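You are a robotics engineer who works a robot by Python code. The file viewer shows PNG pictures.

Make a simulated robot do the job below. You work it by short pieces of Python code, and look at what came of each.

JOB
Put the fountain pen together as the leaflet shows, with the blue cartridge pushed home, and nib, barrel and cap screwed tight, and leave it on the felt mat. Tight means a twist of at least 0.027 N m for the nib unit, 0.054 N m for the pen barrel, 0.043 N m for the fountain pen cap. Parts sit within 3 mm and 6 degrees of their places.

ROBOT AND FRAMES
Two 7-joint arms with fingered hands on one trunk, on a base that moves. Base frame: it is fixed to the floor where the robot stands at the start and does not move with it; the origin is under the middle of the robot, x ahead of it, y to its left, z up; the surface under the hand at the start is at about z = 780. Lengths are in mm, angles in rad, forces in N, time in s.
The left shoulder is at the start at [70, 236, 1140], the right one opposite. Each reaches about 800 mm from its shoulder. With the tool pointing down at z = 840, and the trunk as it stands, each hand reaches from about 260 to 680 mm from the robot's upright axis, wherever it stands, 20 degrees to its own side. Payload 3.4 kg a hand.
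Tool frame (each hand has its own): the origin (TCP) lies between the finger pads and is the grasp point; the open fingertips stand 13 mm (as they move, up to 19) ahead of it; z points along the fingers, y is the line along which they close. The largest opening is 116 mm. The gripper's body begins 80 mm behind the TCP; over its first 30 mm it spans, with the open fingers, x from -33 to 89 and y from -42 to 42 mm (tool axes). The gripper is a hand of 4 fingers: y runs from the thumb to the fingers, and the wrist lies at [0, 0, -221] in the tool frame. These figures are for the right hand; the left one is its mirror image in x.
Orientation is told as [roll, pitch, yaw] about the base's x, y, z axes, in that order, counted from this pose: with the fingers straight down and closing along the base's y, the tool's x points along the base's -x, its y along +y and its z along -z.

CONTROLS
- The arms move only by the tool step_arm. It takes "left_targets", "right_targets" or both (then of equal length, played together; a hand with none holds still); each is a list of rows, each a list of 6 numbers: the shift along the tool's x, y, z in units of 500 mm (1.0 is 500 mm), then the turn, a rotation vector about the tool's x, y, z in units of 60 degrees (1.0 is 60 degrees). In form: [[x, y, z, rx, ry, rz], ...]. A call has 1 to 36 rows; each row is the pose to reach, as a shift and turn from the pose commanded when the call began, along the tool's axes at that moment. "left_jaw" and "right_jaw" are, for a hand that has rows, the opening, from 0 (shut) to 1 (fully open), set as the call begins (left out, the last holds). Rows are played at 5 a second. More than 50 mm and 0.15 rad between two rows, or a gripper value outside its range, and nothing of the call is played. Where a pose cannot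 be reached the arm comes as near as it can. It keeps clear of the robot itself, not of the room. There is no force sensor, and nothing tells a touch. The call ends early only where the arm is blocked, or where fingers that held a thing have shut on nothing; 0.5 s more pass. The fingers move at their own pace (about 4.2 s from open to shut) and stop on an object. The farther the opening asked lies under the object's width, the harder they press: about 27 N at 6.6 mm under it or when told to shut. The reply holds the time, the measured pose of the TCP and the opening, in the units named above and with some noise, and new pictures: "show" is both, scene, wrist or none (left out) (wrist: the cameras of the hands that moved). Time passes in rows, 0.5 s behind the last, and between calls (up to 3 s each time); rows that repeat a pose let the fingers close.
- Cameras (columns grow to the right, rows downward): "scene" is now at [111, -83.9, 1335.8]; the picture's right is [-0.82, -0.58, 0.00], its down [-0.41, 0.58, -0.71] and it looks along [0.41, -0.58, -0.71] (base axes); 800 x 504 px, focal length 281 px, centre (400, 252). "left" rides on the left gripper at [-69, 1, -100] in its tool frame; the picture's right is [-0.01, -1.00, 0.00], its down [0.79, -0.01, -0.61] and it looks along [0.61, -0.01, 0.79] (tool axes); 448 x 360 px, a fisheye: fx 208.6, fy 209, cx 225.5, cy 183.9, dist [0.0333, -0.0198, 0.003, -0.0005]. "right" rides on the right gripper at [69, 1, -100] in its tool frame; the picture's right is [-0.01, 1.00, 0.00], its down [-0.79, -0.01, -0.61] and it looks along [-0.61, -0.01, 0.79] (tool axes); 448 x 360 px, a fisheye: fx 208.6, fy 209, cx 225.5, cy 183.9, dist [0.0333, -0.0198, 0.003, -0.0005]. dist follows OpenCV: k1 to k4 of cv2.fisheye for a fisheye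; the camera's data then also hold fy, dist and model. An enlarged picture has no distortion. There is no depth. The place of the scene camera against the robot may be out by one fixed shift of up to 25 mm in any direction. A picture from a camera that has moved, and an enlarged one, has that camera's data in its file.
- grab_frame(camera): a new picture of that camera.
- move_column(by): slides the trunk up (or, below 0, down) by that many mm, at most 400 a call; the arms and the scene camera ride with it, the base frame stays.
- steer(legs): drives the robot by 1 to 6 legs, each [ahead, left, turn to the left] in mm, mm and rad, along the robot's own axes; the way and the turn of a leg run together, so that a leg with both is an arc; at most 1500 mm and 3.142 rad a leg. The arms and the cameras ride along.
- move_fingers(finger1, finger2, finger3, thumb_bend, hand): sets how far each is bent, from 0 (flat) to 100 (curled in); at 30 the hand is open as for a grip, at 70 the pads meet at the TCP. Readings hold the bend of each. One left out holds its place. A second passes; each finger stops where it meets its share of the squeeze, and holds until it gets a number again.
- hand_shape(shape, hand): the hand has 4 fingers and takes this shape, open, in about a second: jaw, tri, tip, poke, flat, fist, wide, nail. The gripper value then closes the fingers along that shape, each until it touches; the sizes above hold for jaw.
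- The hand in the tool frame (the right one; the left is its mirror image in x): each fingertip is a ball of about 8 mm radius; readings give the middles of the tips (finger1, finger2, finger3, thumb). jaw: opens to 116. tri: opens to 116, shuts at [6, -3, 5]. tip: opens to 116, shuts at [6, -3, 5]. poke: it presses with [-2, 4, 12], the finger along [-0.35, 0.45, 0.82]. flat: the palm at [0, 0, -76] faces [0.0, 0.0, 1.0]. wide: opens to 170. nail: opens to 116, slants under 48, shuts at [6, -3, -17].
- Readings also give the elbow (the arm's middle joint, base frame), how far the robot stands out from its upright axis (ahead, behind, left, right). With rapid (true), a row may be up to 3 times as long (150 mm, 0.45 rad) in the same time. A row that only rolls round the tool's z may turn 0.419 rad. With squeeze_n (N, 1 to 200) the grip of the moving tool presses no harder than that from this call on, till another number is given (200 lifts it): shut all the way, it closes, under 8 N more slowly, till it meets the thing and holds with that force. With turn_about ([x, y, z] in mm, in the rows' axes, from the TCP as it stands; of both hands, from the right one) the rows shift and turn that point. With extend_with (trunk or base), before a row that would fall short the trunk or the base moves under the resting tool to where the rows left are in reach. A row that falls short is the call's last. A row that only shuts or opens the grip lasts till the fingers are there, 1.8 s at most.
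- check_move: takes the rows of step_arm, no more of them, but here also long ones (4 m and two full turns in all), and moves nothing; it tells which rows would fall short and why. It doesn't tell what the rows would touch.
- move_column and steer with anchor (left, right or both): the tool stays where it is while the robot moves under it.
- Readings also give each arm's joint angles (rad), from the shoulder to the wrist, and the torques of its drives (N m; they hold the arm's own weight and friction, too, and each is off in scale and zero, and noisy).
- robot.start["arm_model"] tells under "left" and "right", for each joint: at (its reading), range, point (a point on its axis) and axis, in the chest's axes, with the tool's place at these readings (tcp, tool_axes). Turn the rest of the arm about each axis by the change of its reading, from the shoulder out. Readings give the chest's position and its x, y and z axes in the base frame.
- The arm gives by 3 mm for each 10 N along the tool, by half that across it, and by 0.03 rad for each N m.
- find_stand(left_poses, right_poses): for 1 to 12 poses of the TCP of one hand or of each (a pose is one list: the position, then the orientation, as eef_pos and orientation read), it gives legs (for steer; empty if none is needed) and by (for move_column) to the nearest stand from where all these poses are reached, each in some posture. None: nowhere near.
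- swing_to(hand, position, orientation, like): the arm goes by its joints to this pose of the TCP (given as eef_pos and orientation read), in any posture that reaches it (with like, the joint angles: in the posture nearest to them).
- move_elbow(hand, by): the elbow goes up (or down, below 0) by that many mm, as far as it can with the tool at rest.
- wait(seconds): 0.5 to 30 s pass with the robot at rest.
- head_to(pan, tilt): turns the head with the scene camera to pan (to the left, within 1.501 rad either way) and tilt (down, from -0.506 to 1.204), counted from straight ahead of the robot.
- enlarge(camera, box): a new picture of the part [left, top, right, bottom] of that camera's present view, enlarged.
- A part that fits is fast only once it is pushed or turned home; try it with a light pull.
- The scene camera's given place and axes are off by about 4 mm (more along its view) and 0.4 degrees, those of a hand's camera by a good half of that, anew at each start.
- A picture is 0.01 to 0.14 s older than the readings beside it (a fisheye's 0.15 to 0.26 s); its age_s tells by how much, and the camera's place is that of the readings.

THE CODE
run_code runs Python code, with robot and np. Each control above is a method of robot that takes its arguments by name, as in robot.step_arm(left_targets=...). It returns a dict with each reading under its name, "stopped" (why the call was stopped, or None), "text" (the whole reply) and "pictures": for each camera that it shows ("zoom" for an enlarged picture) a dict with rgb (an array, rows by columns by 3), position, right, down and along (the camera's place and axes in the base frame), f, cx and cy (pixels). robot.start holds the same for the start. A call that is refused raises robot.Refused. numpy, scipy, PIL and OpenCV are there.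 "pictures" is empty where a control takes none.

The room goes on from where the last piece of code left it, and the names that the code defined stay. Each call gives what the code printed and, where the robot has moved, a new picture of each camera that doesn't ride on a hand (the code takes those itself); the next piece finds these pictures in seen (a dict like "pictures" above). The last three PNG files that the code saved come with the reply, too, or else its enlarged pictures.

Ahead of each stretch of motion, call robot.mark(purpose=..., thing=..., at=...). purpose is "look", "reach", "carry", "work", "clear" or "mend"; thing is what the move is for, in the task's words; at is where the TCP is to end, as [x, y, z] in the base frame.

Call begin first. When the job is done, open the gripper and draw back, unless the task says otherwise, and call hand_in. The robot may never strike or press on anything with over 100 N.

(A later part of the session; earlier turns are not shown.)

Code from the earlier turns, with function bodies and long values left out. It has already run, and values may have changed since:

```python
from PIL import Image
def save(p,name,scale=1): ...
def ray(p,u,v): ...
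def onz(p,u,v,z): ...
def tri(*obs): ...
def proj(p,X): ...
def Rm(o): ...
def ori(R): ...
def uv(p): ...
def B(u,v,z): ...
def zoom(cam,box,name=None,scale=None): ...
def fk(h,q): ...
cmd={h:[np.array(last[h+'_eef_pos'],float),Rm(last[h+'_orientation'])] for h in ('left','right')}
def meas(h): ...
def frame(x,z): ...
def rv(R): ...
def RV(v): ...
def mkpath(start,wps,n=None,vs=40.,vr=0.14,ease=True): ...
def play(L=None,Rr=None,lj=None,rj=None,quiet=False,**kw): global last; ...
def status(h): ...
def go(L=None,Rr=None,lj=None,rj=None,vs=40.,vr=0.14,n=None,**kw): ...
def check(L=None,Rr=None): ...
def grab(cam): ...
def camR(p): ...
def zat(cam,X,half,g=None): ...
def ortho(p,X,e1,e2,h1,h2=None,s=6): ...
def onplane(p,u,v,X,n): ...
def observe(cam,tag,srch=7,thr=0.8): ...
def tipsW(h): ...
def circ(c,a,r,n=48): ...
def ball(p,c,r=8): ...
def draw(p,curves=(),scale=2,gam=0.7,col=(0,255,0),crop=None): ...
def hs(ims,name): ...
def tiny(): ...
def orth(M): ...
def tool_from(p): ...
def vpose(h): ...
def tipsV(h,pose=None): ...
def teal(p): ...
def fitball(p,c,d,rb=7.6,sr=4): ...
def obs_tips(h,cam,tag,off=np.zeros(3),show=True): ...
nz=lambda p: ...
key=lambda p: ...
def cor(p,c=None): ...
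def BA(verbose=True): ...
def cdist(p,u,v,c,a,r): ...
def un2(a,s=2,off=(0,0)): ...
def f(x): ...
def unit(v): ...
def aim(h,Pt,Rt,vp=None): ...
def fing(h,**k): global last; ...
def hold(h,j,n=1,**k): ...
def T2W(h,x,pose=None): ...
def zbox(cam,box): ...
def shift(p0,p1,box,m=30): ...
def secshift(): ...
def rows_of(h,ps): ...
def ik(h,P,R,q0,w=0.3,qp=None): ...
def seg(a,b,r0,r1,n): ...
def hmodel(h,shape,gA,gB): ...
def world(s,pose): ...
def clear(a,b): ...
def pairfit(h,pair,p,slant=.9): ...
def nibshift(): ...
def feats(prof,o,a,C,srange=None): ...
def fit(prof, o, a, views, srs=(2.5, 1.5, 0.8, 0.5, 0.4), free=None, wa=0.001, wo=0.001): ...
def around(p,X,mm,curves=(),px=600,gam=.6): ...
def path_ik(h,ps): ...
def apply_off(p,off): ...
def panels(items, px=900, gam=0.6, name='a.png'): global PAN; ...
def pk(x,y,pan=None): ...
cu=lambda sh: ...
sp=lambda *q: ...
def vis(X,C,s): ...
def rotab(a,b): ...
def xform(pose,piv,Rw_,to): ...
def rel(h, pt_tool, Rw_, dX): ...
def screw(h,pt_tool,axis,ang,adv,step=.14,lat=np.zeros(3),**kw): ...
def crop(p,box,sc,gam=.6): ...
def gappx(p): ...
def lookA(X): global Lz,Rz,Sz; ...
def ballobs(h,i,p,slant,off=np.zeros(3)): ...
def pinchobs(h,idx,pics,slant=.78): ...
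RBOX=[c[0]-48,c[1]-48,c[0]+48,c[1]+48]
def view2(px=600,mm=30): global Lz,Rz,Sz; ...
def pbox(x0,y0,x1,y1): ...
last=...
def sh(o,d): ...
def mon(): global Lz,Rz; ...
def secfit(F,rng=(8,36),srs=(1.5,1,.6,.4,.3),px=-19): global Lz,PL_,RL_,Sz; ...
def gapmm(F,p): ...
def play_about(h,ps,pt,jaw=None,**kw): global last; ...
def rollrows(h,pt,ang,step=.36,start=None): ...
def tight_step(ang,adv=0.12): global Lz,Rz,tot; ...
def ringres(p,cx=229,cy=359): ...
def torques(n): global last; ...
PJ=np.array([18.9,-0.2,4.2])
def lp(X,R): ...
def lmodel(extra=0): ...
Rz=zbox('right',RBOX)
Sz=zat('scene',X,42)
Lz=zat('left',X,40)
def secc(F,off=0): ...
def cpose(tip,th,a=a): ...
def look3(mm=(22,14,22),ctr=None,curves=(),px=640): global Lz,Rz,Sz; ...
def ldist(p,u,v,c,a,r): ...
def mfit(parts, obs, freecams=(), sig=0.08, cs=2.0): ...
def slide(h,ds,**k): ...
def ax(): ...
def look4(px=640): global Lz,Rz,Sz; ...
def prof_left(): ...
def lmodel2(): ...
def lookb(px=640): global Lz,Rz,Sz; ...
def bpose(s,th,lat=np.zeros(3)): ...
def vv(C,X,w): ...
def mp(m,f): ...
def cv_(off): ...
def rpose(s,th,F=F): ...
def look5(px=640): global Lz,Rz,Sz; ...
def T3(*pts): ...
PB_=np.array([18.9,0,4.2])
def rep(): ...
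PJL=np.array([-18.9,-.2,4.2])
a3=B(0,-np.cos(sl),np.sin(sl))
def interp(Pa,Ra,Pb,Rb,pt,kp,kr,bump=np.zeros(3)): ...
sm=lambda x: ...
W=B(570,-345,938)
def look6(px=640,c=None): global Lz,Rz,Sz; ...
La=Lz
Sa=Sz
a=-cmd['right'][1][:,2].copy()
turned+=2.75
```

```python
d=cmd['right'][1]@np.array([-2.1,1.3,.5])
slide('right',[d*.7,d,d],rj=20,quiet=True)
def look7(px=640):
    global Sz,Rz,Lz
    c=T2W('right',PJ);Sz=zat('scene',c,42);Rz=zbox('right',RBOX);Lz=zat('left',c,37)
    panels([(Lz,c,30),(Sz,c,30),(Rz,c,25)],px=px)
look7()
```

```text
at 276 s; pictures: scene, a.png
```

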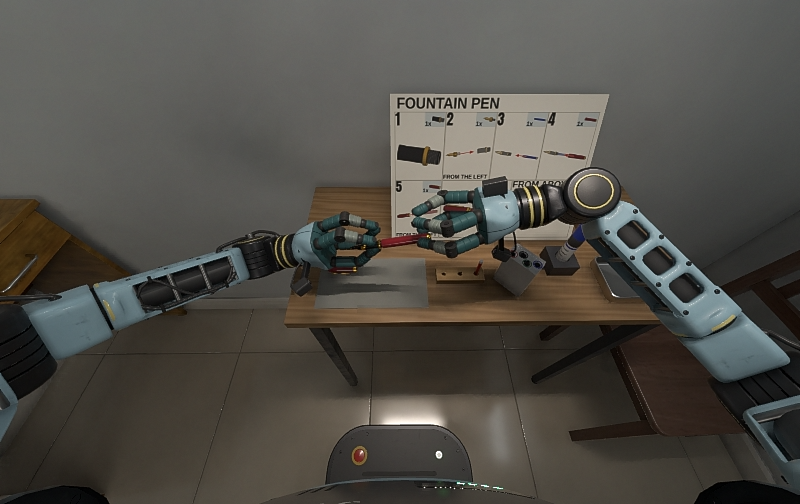

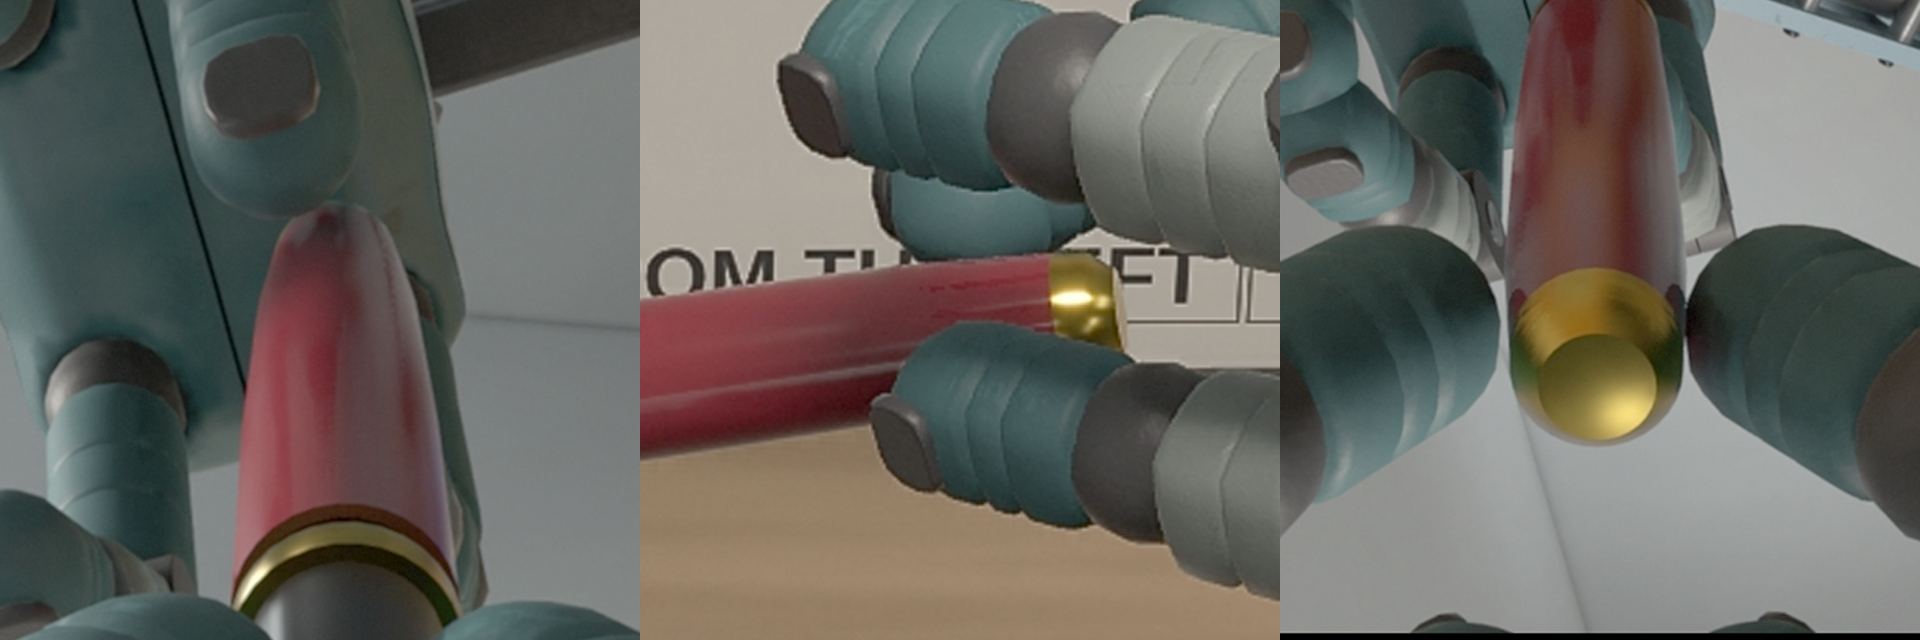

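```python
d=cmd['right'][1]@np.array([2.3,.3,0])
slide('right',[d,d],quiet=True);look7()
```

```text
at 276 s; pictures: scene, a.png
```

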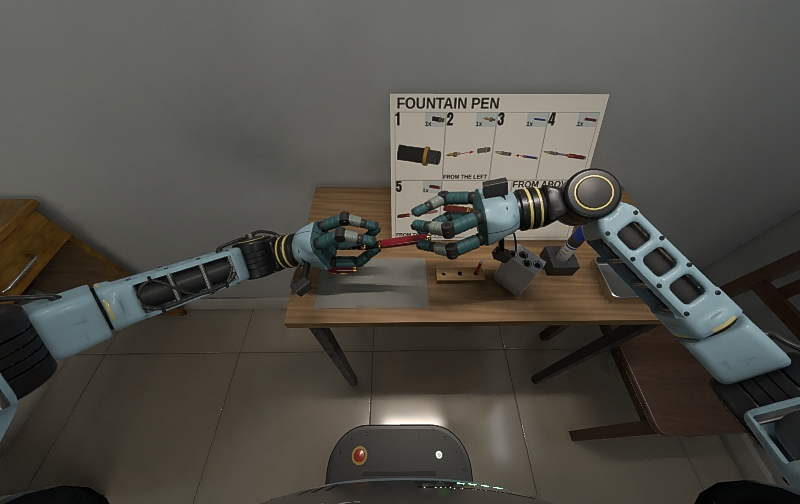

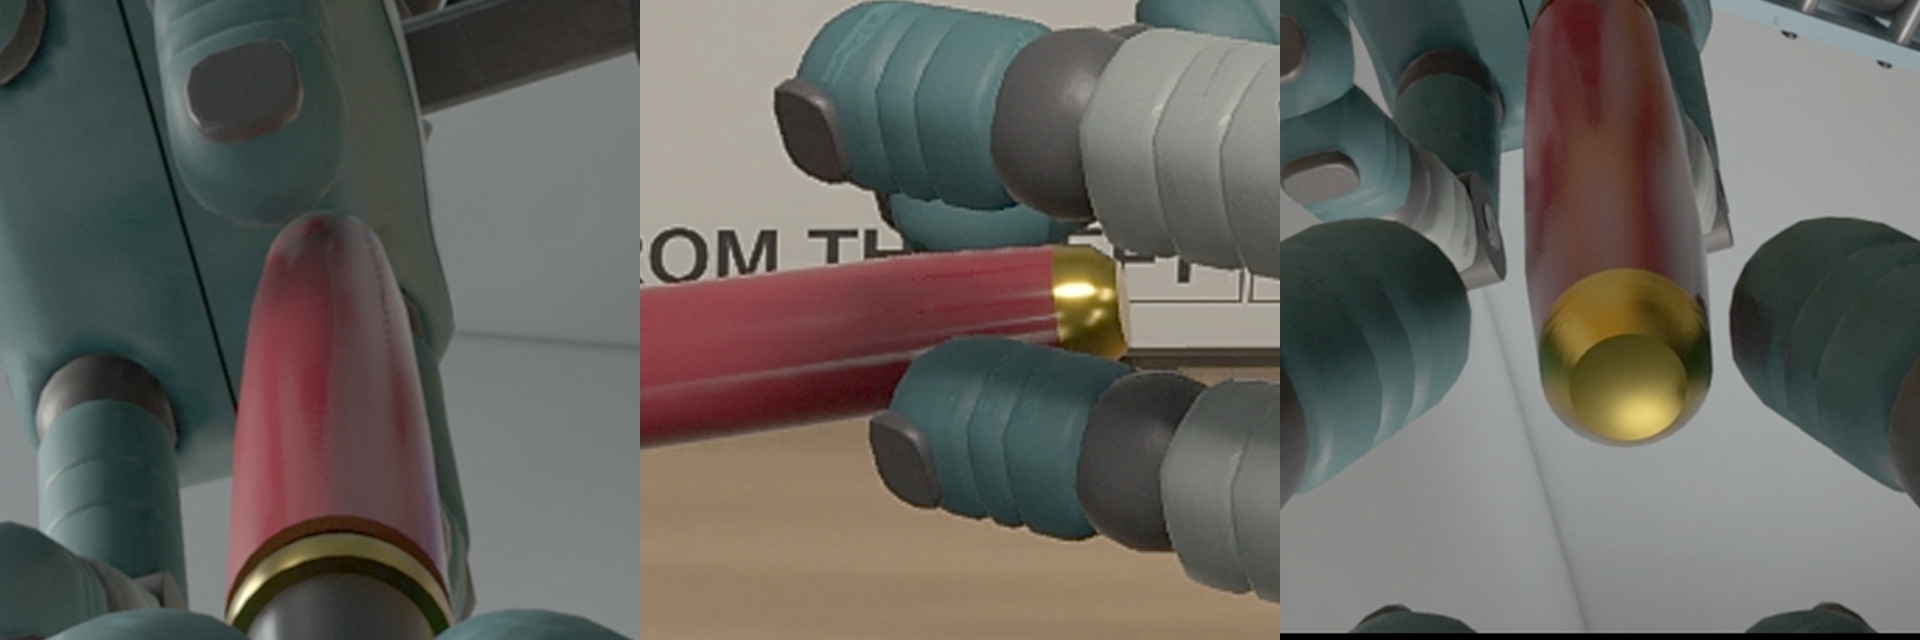

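```python
d=cmd['right'][1]@np.array([1.3,1.2,0])
slide('right',[d],quiet=True);hold('right',0,quiet=True);look7();Ra=Rz;Sa=Sz;ca_=T2W('right',PJ)
screw('right',PB_,-a,2.8,.75);rep()
panels([(Sa,ca_,30),(Ra,ca_,25)],px=640,name='b.png');look6()
```

```text
t 282.7 q7 0.155 R7 0.02 L [1.23, 0.67, 0.15] Lt [-19.7, 10.9, 2.3] [-18.9, -9.7, 4.3] Rt [19.5, 12.6, 3.7] [17.7, -10.9, 3.4]
at 283 s; pictures: scene, b.png, a.png
```

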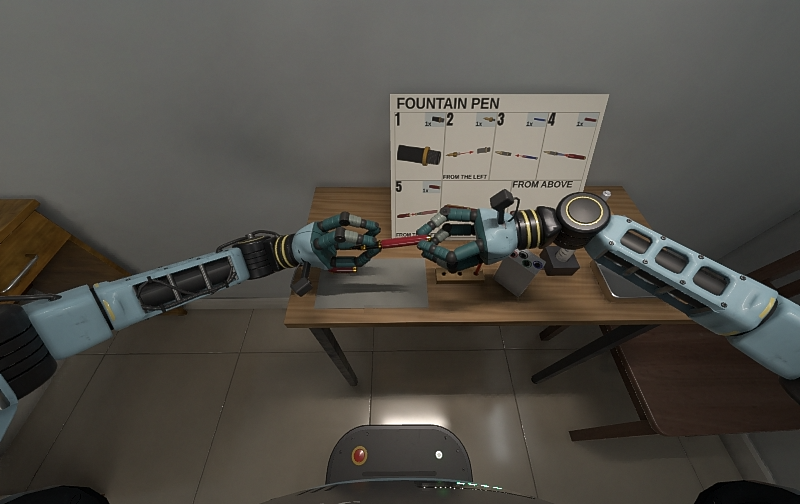

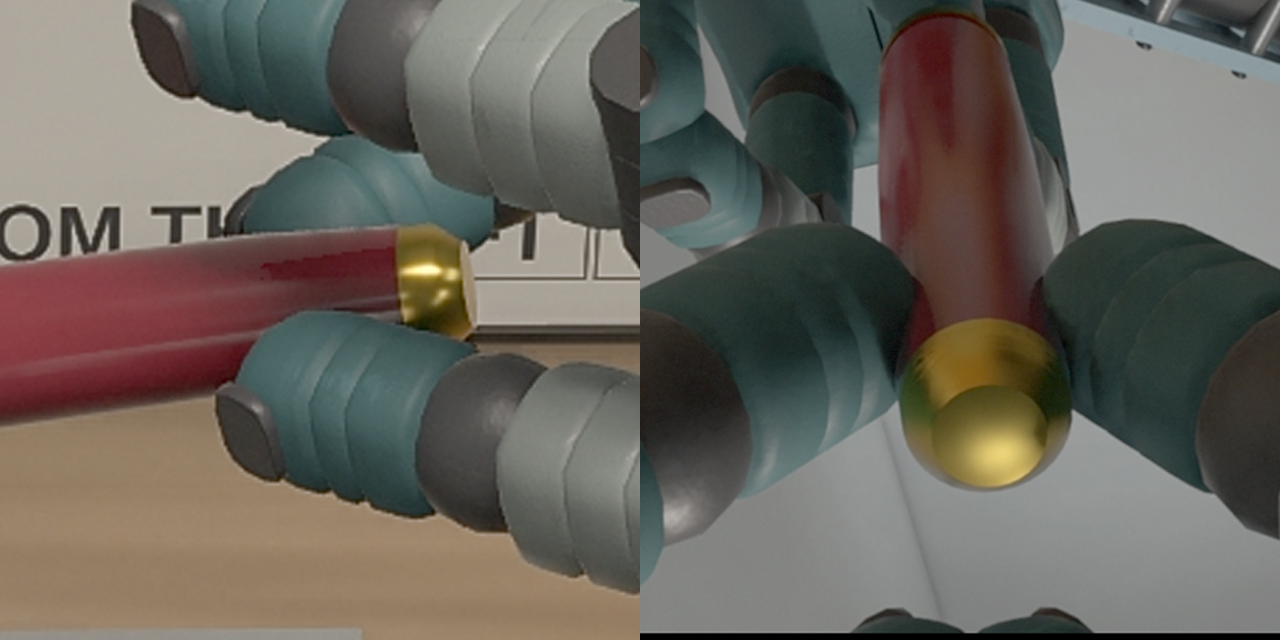

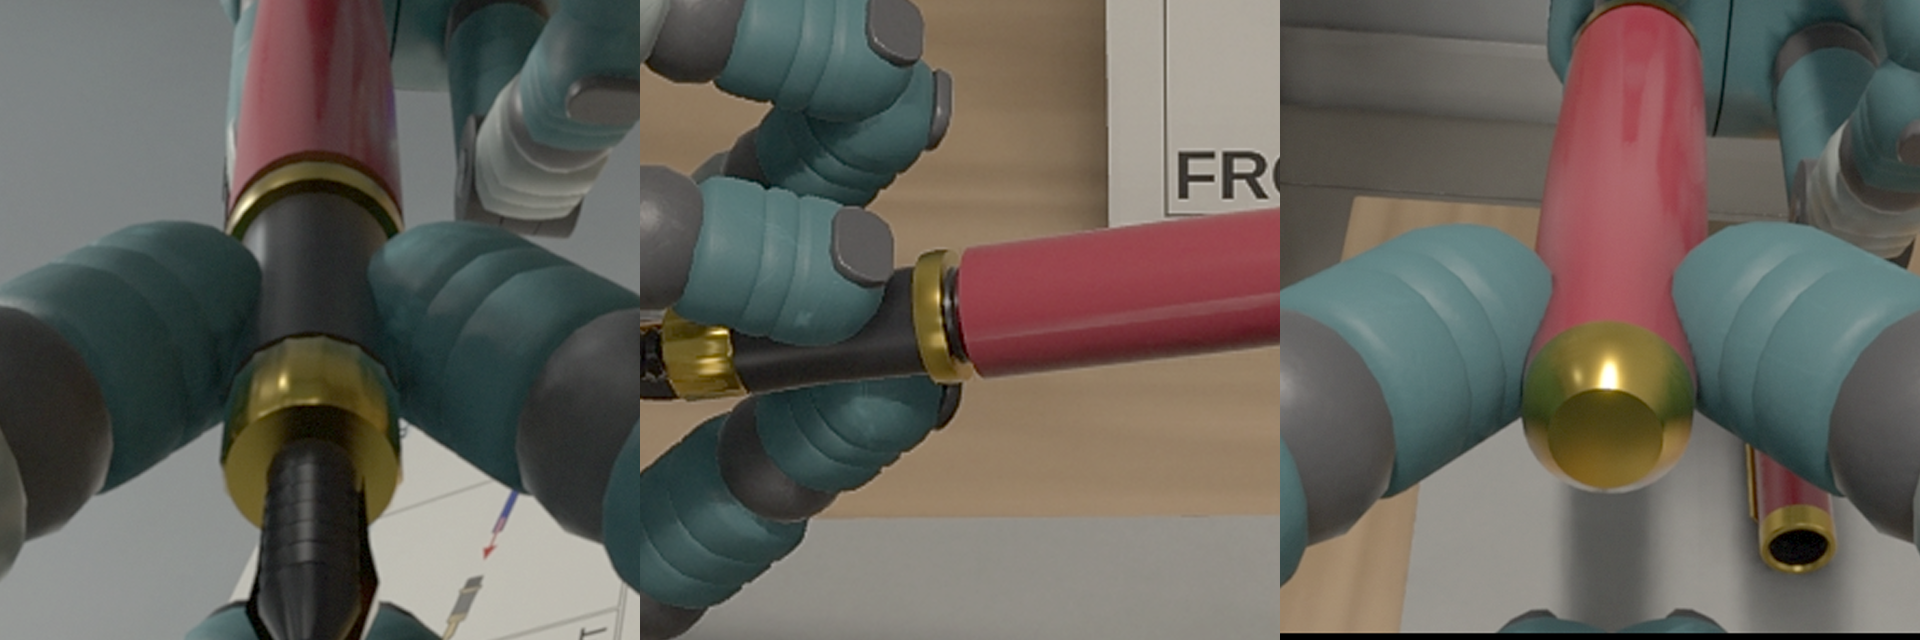

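```python
PB2=np.array([17.2,.6,4.2])
screw('right',PB2,-a,2.7,.65);rep();look6()
```

```text
t 287.5 q7 2.712 R7 0.09 L [1.16, 0.69, 0.11] Lt [-19.7, 10.9, 2.3] [-18.9, -9.7, 4.3] Rt [19.5, 12.6, 3.7] [17.7, -10.9, 3.4]
at 287 s; pictures: scene, a.png
```

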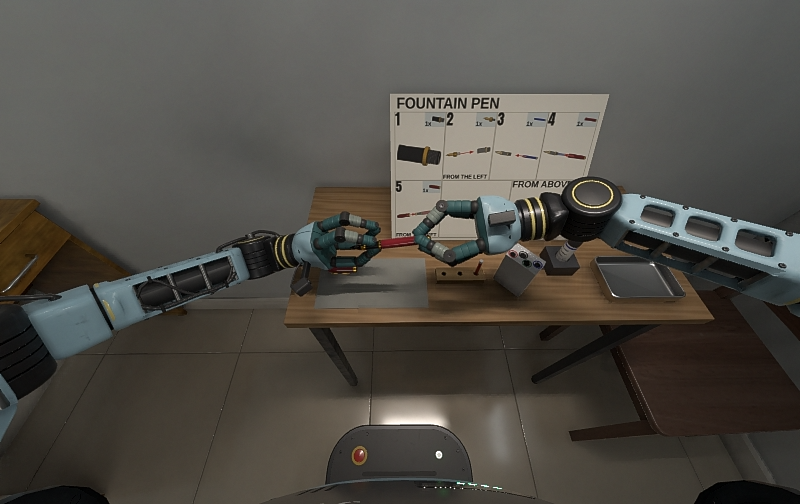

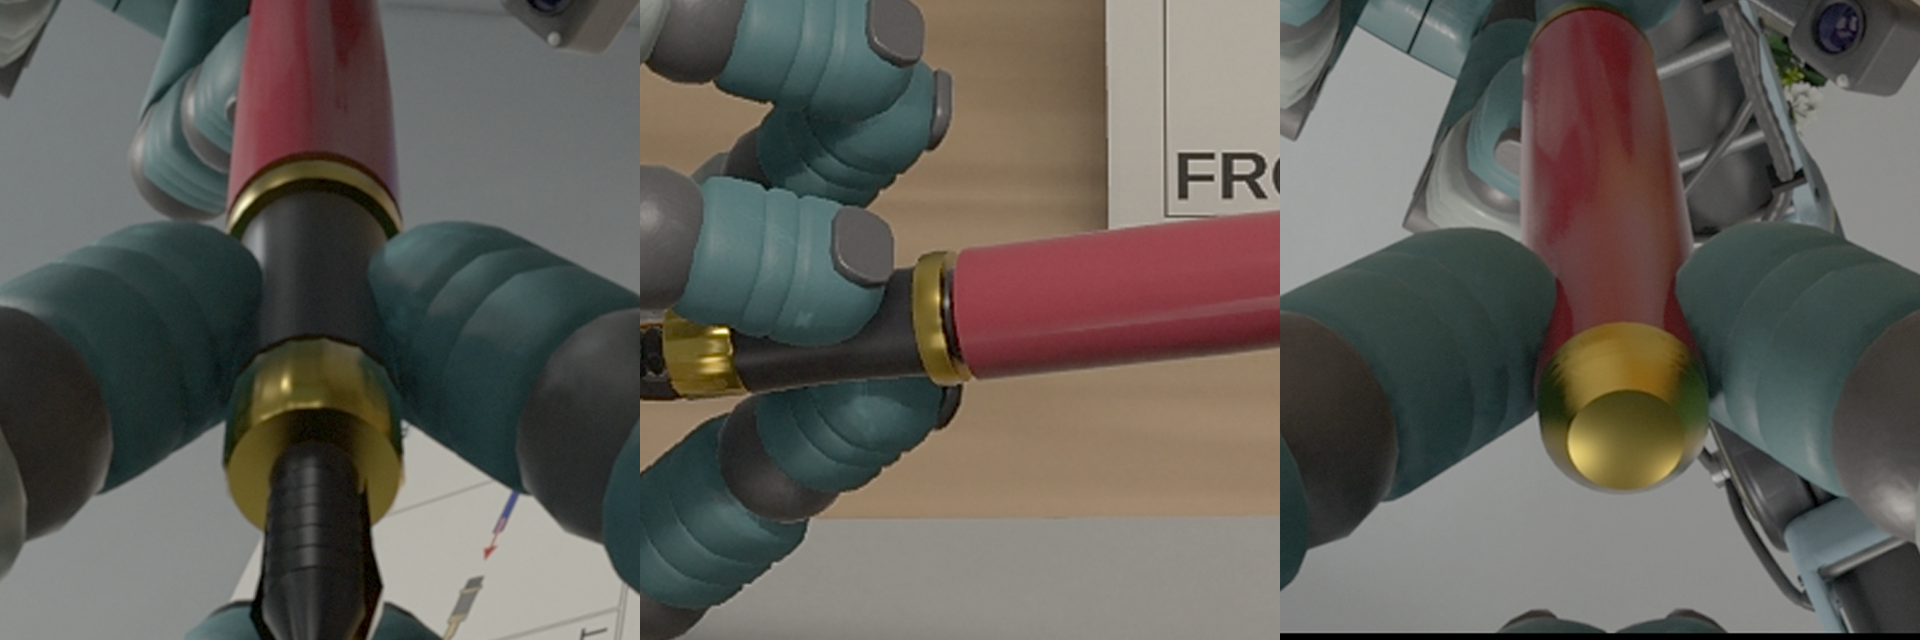

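```python
def rot_about(pose,pt,w): piv=pose[0]+pose[1]@pt;return xform(pose,piv,RV(w),piv)
g=rot_about(rot_about(cmd['right'],PB2,a*2.7),PB_,a*2.8);tgt=g[0]+g[1]@(PB_+[-2.6,.3,.5])
hold('right',24,quiet=True)
lat=tgt-(cmd['right'][0]+cmd['right'][1]@PB_);print(uv(lat))
kk=np.r_[np.arange(1,41)/40.5,1,1];path=[rel('right',PB_,RV(a*5.8*k),lat*k) for k in kk]
play(None,path,quiet=True);rep();look7()
```

```text
[-1.708  1.886  5.1  ]
t 298.3 q7 -2.62 R7 0.0 L [0.92, 0.6, 0.09] Lt [-19.7, 10.9, 2.3] [-18.1, -10.2, 4.3] Rt [18.8, 19.6, 5.0] [19.0, -20.1, 5.1]
at 298 s; pictures: scene, a.png
```

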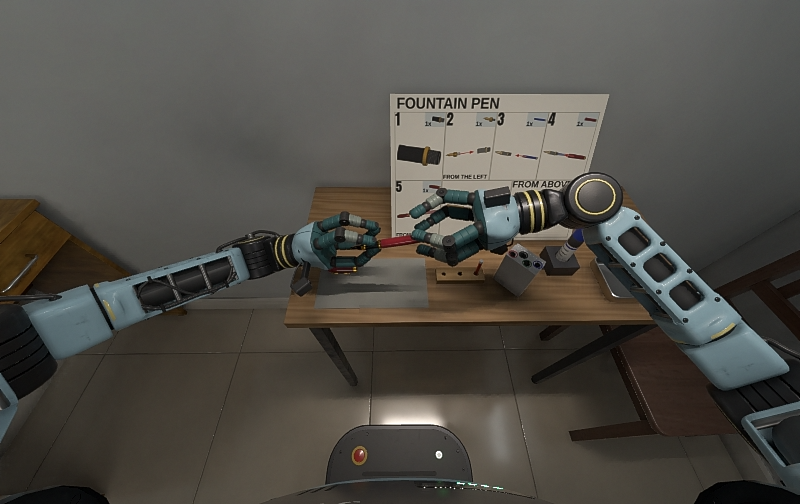

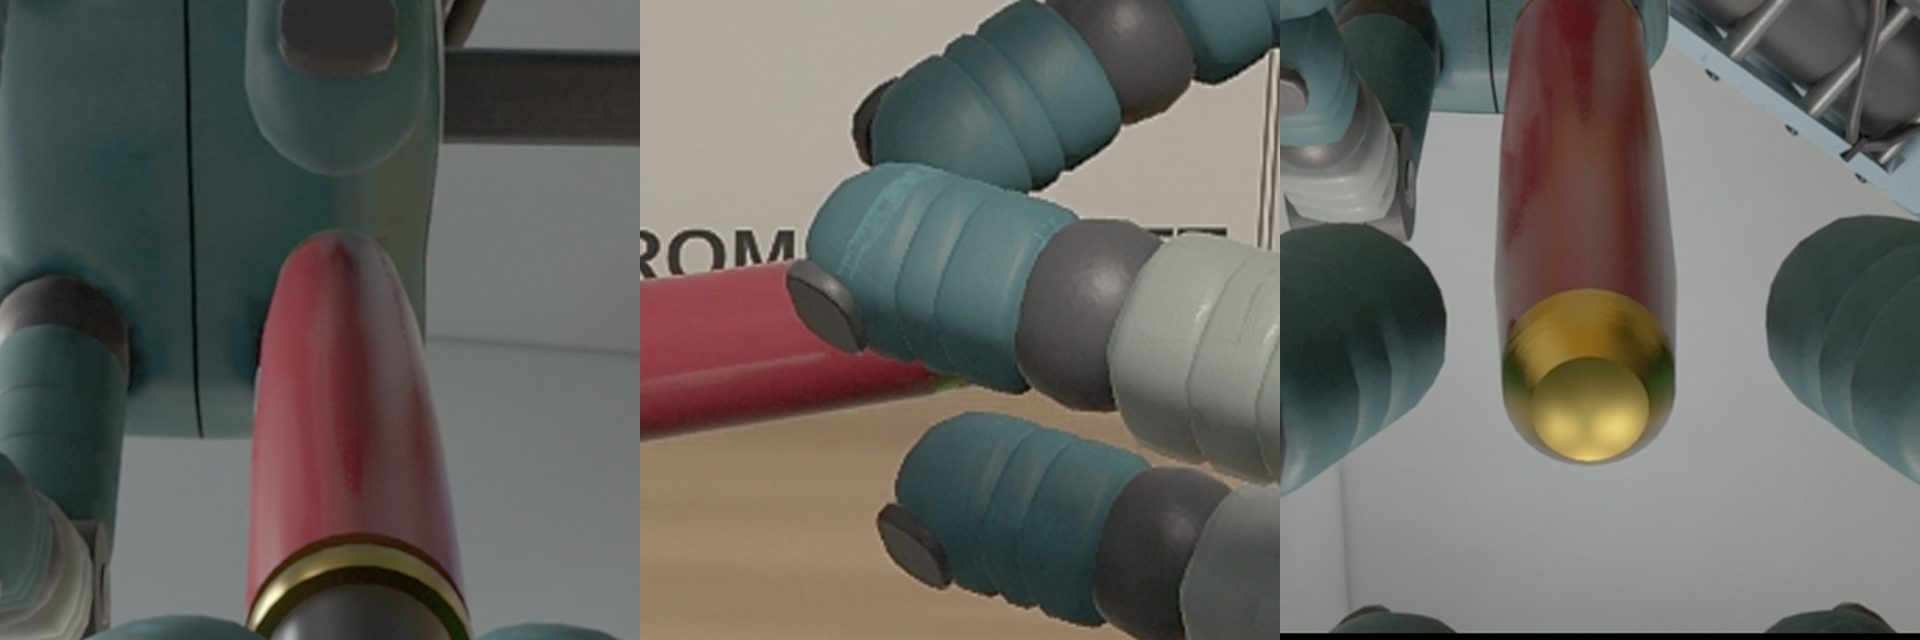

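```python
d=cmd['right'][1]@np.array([0,-1.,0])
slide('right',[d],rj=0,squeeze_n=200,quiet=True);rep()
screw('right',PB_,-a,3.8,.9);rep();look6()
def gapview(name='b.png'):
    p=zat('scene',W+15*a3,42);panels([(p,W+14*a3,10)],px=700,name=name)
gapview()
```

```text
t 299.9 q7 -2.62 R7 0.05 L [0.94, 0.65, 0.1] Lt [-19.7, 10.9, 2.3] [-18.1, -10.2, 4.3] Rt [19.0, 12.8, 5.4] [17.9, -9.2, 4.0]
t 306.3 q7 0.826 R7 0.08 L [0.94, 0.31, 0.08] Lt [-19.7, 10.9, 2.3] [-18.1, -10.2, 4.3] Rt [18.7, 11.3, 3.7] [17.2, -10.3, 3.8]
at 306 s; pictures: scene, a.png, b.png
```

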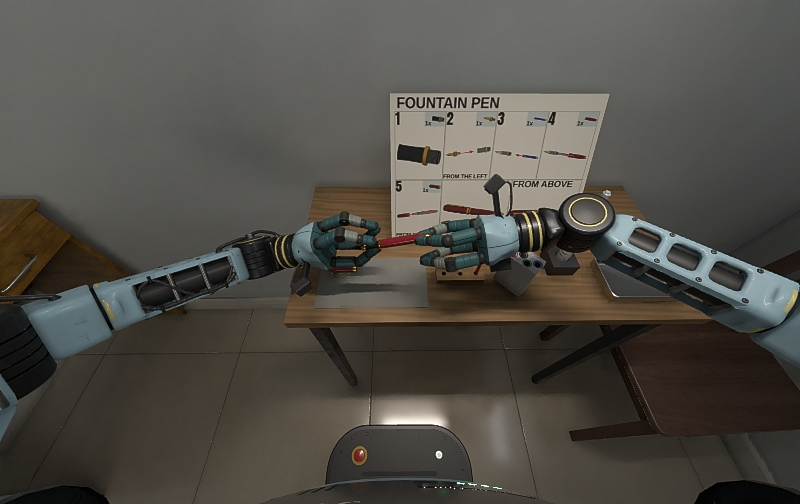

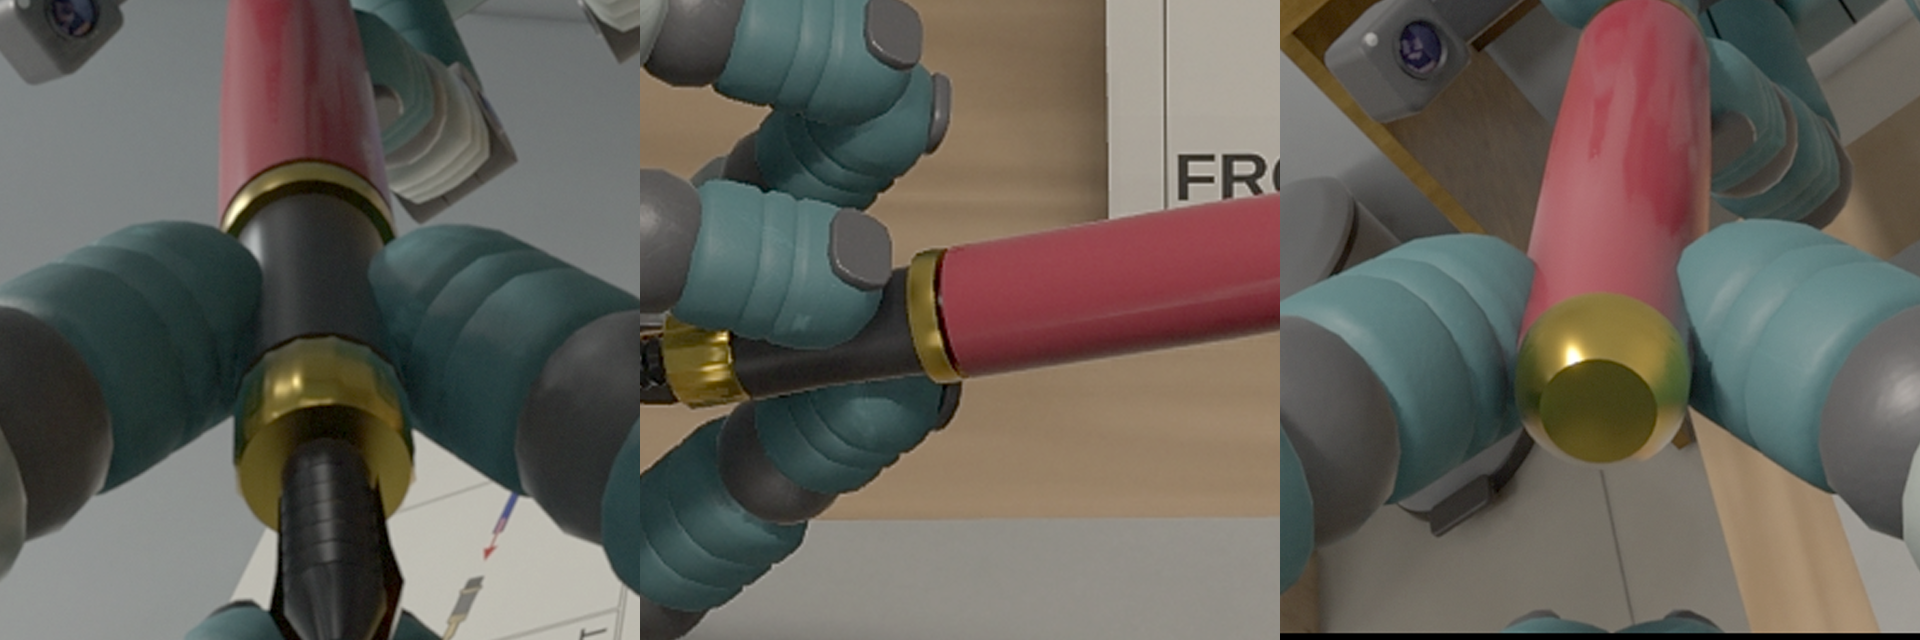

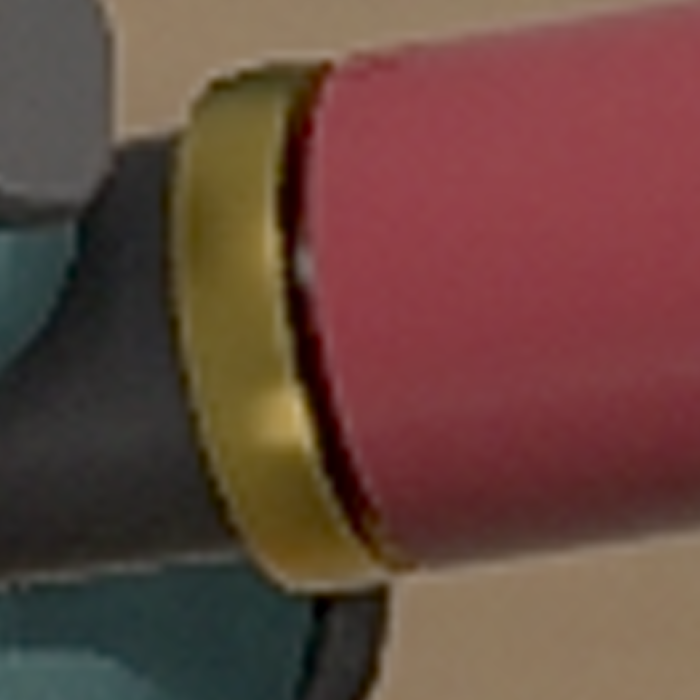

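```python
screw('right',PB_,-a,1.75,.2);rep();look6();gapview()
```

```text
t 309.4 q7 2.499 R7 0.06 L [0.98, 0.43, 0.1] Lt [-19.7, 10.9, 2.3] [-18.1, -10.2, 4.3] Rt [18.7, 11.3, 3.7] [17.2, -10.3, 3.8]
at 309 s; pictures: scene, a.png, b.png
```

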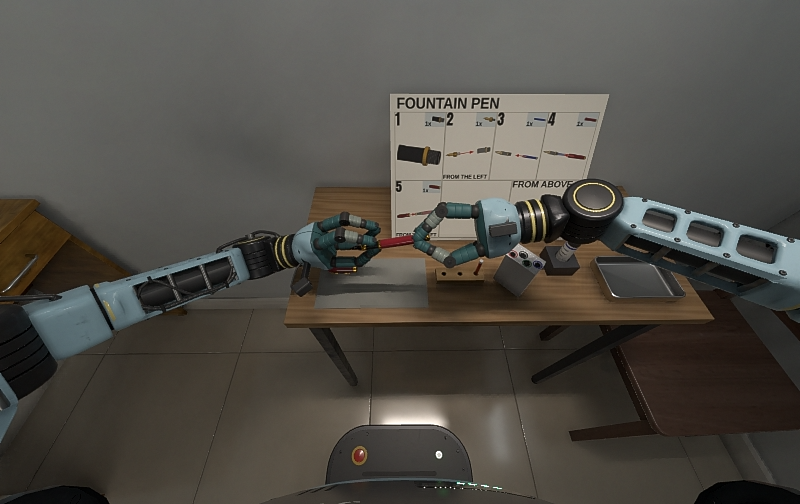

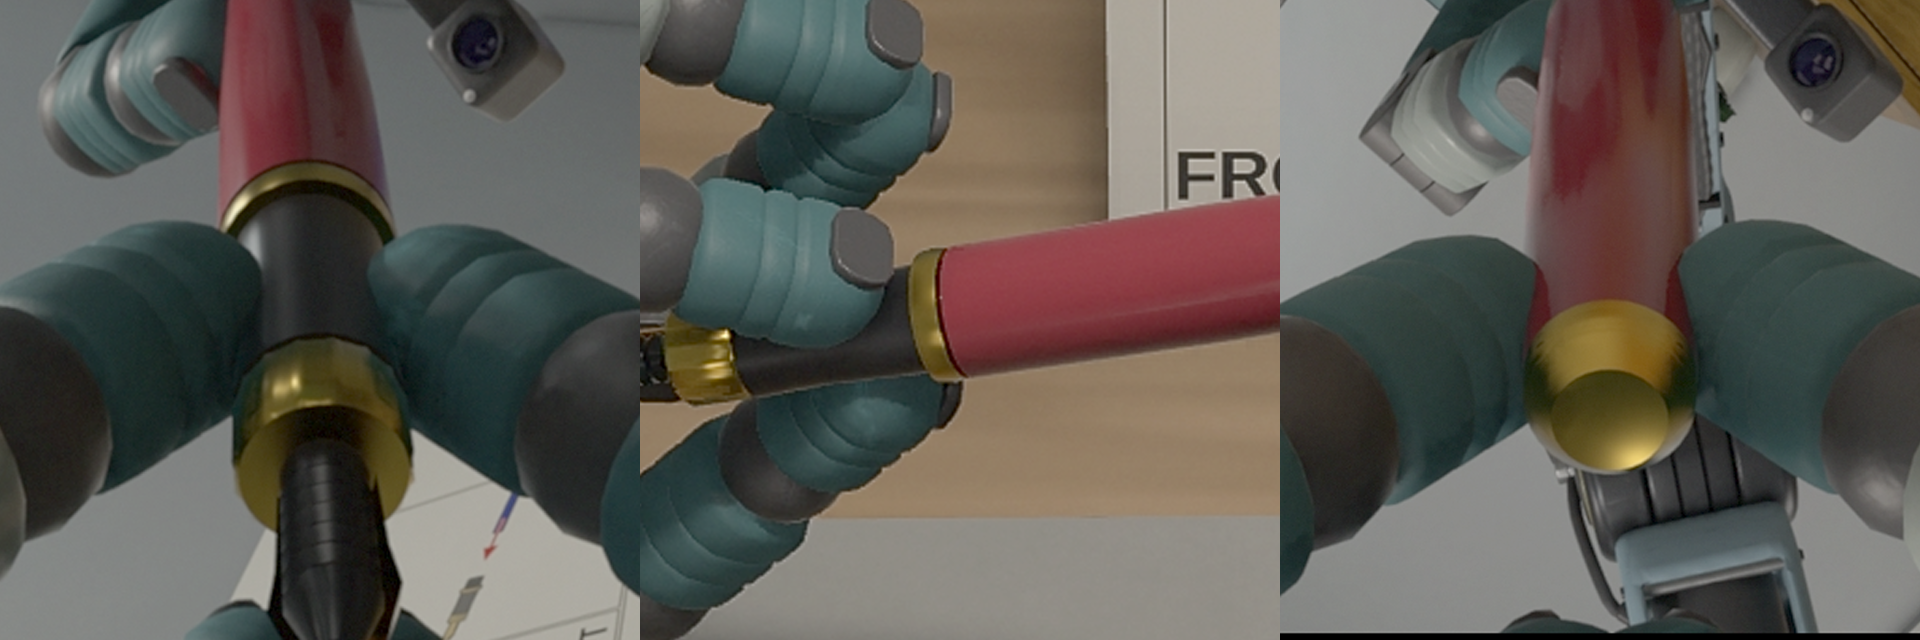

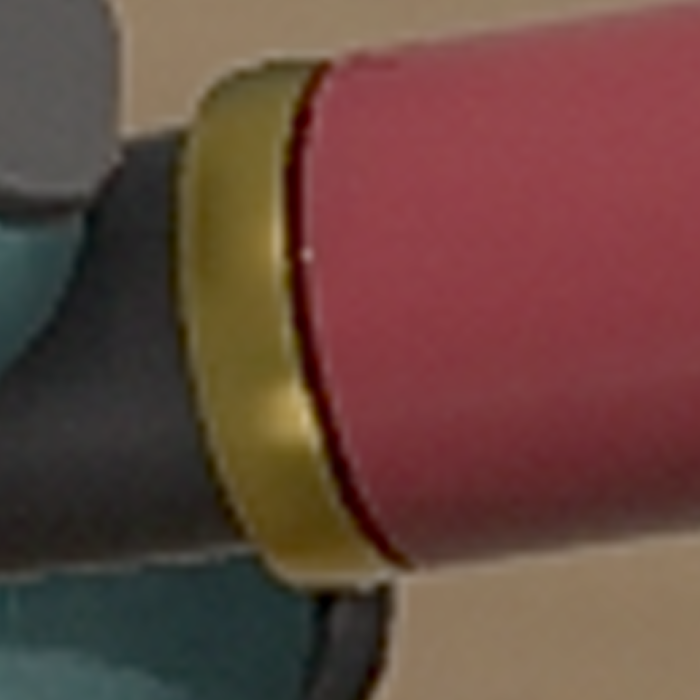

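```python
PBL=np.array([-18.7,.4,4.]);aL=cmd['left'][1][:,2].copy()
check([rel('left',PBL,RV(aL*.14*k),np.zeros(3)) for k in range(1,24)],None)
robot.mark(purpose='work',thing='pen barrel',at=list(map(float,rel('left',PBL,RV(aL*2),np.zeros(3))[0])))
screw('left',PBL,aL,1.4,.25);rep();print(last['left_joint angles']);look6();gapview()
```

```text
every row is in reach
left fingertips at the last pose, as now bent (base frame): [[392.0, -543.0, 927.0], [357.0, -528.0, 931.0], [357.0, -525.0, 939.0], [392.0, -538.0, 948.0]]
t 312.0 q7 2.501 R7 0.05 L [0.94, 0.46, 0.0] Lt [-19.7, 10.9, 2.3] [-18.1, -10.2, 4.3] Rt [18.7, 11.3, 3.7] [17.2, -10.3, 3.8]
[0.607, 0.915, -1.103, 1.688, -0.066, 0.993, -0.361]
at 312 s; pictures: scene, a.png, b.png
```

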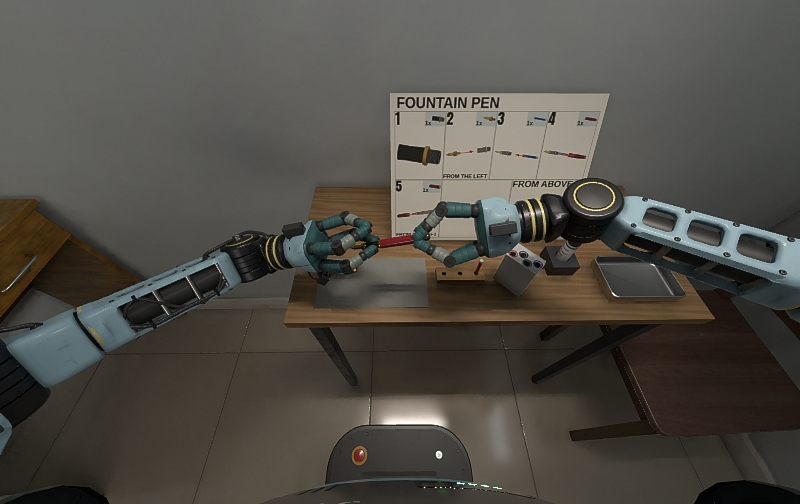

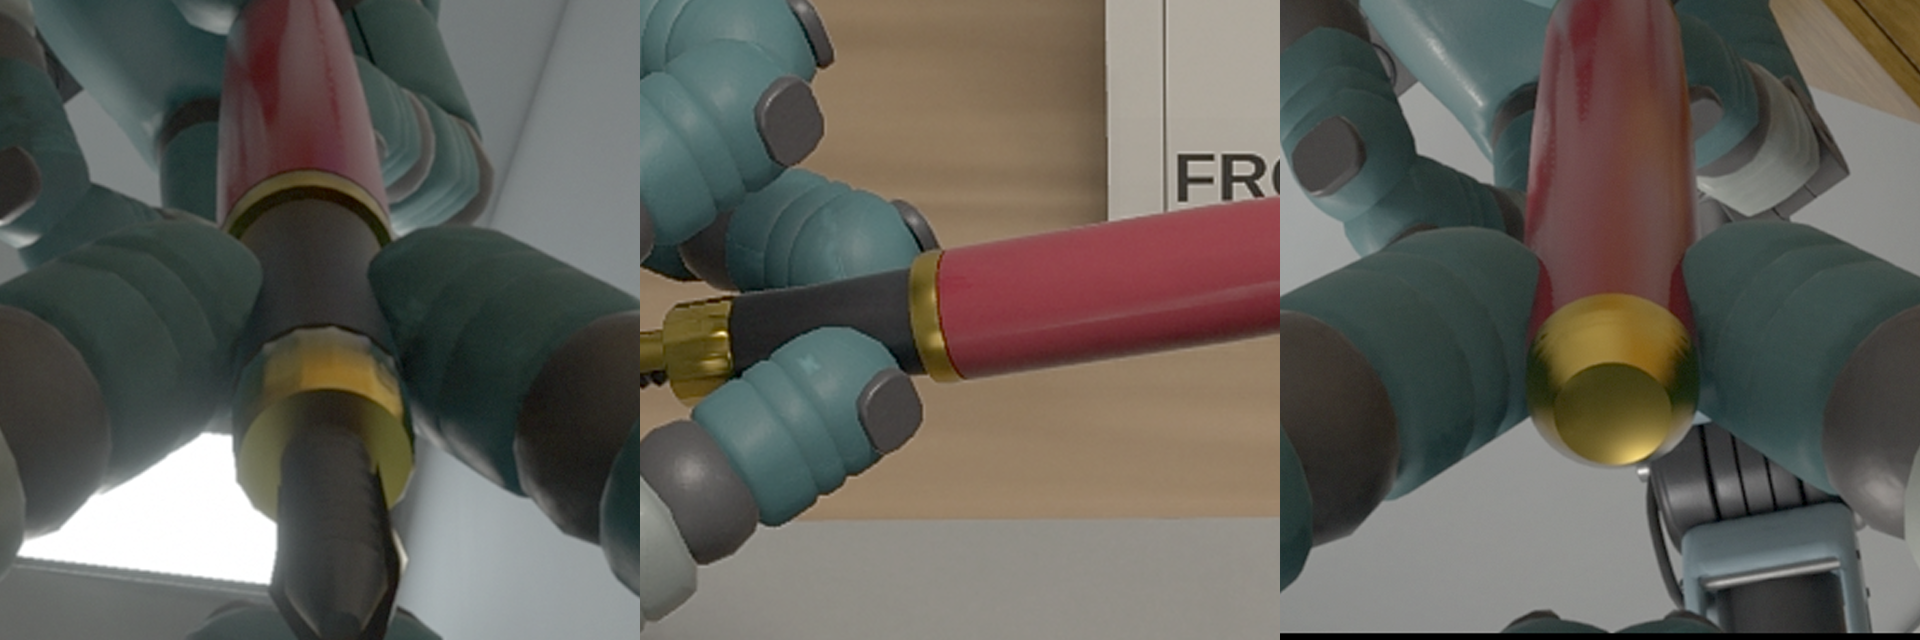

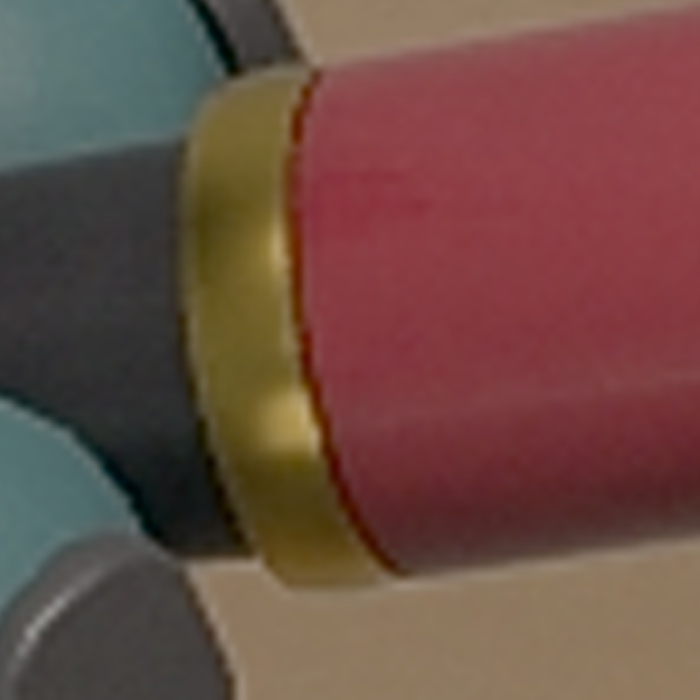

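```python
def snap(): 
    l=zat('left',T2W('left',PJL+[0,0,-12]),48);r=zbox('right',RBOX)
    return (l,T2W('left',PJL+[0,0,-14]),18),(r,T2W('right',PJ),18)
def showsn(sn,px=450):
    panels([s[0] for s in sn],px=px,name='c.png');panels([s[1] for s in sn],px=px,name='d.png')
    A_,B_=Image.open('c.png').copy(),Image.open('d.png').copy();o=Image.new('RGB',(A_.width,2*px));o.paste(A_,(0,0));o.paste(B_,(0,px))
    import os;os.remove('c.png');os.remove('d.png');o.save('a.png')
sn=[snap()]
for i in range(3):
    screw('left',PBL,aL,.25,0);rep();sn.append(snap())
    if last['right_joint torques'][6]>.12 and last['left_joint torques'][6]<-.06: break
showsn(sn);gapview()
```

```text
t 313.1 q7 2.501 R7 0.0 L [1.0, 0.42, -0.01] Lt [-19.7, 10.9, 2.3] [-18.1, -10.2, 4.3] Rt [18.7, 11.3, 3.7] [17.2, -10.3, 3.8]
t 314.1 q7 2.501 R7 0.02 L [0.93, 0.4, -0.03] Lt [-19.7, 10.9, 2.3] [-18.1, -10.2, 4.3] Rt [18.7, 11.3, 3.7] [17.2, -10.3, 3.8]
t 315.2 q7 2.501 R7 0.03 L [0.92, 0.36, 0.0] Lt [-19.7, 10.9, 2.3] [-18.1, -10.2, 4.3] Rt [18.7, 11.3, 3.7] [17.2, -10.3, 3.8]
at 315 s; pictures: scene, a.png, b.png
```

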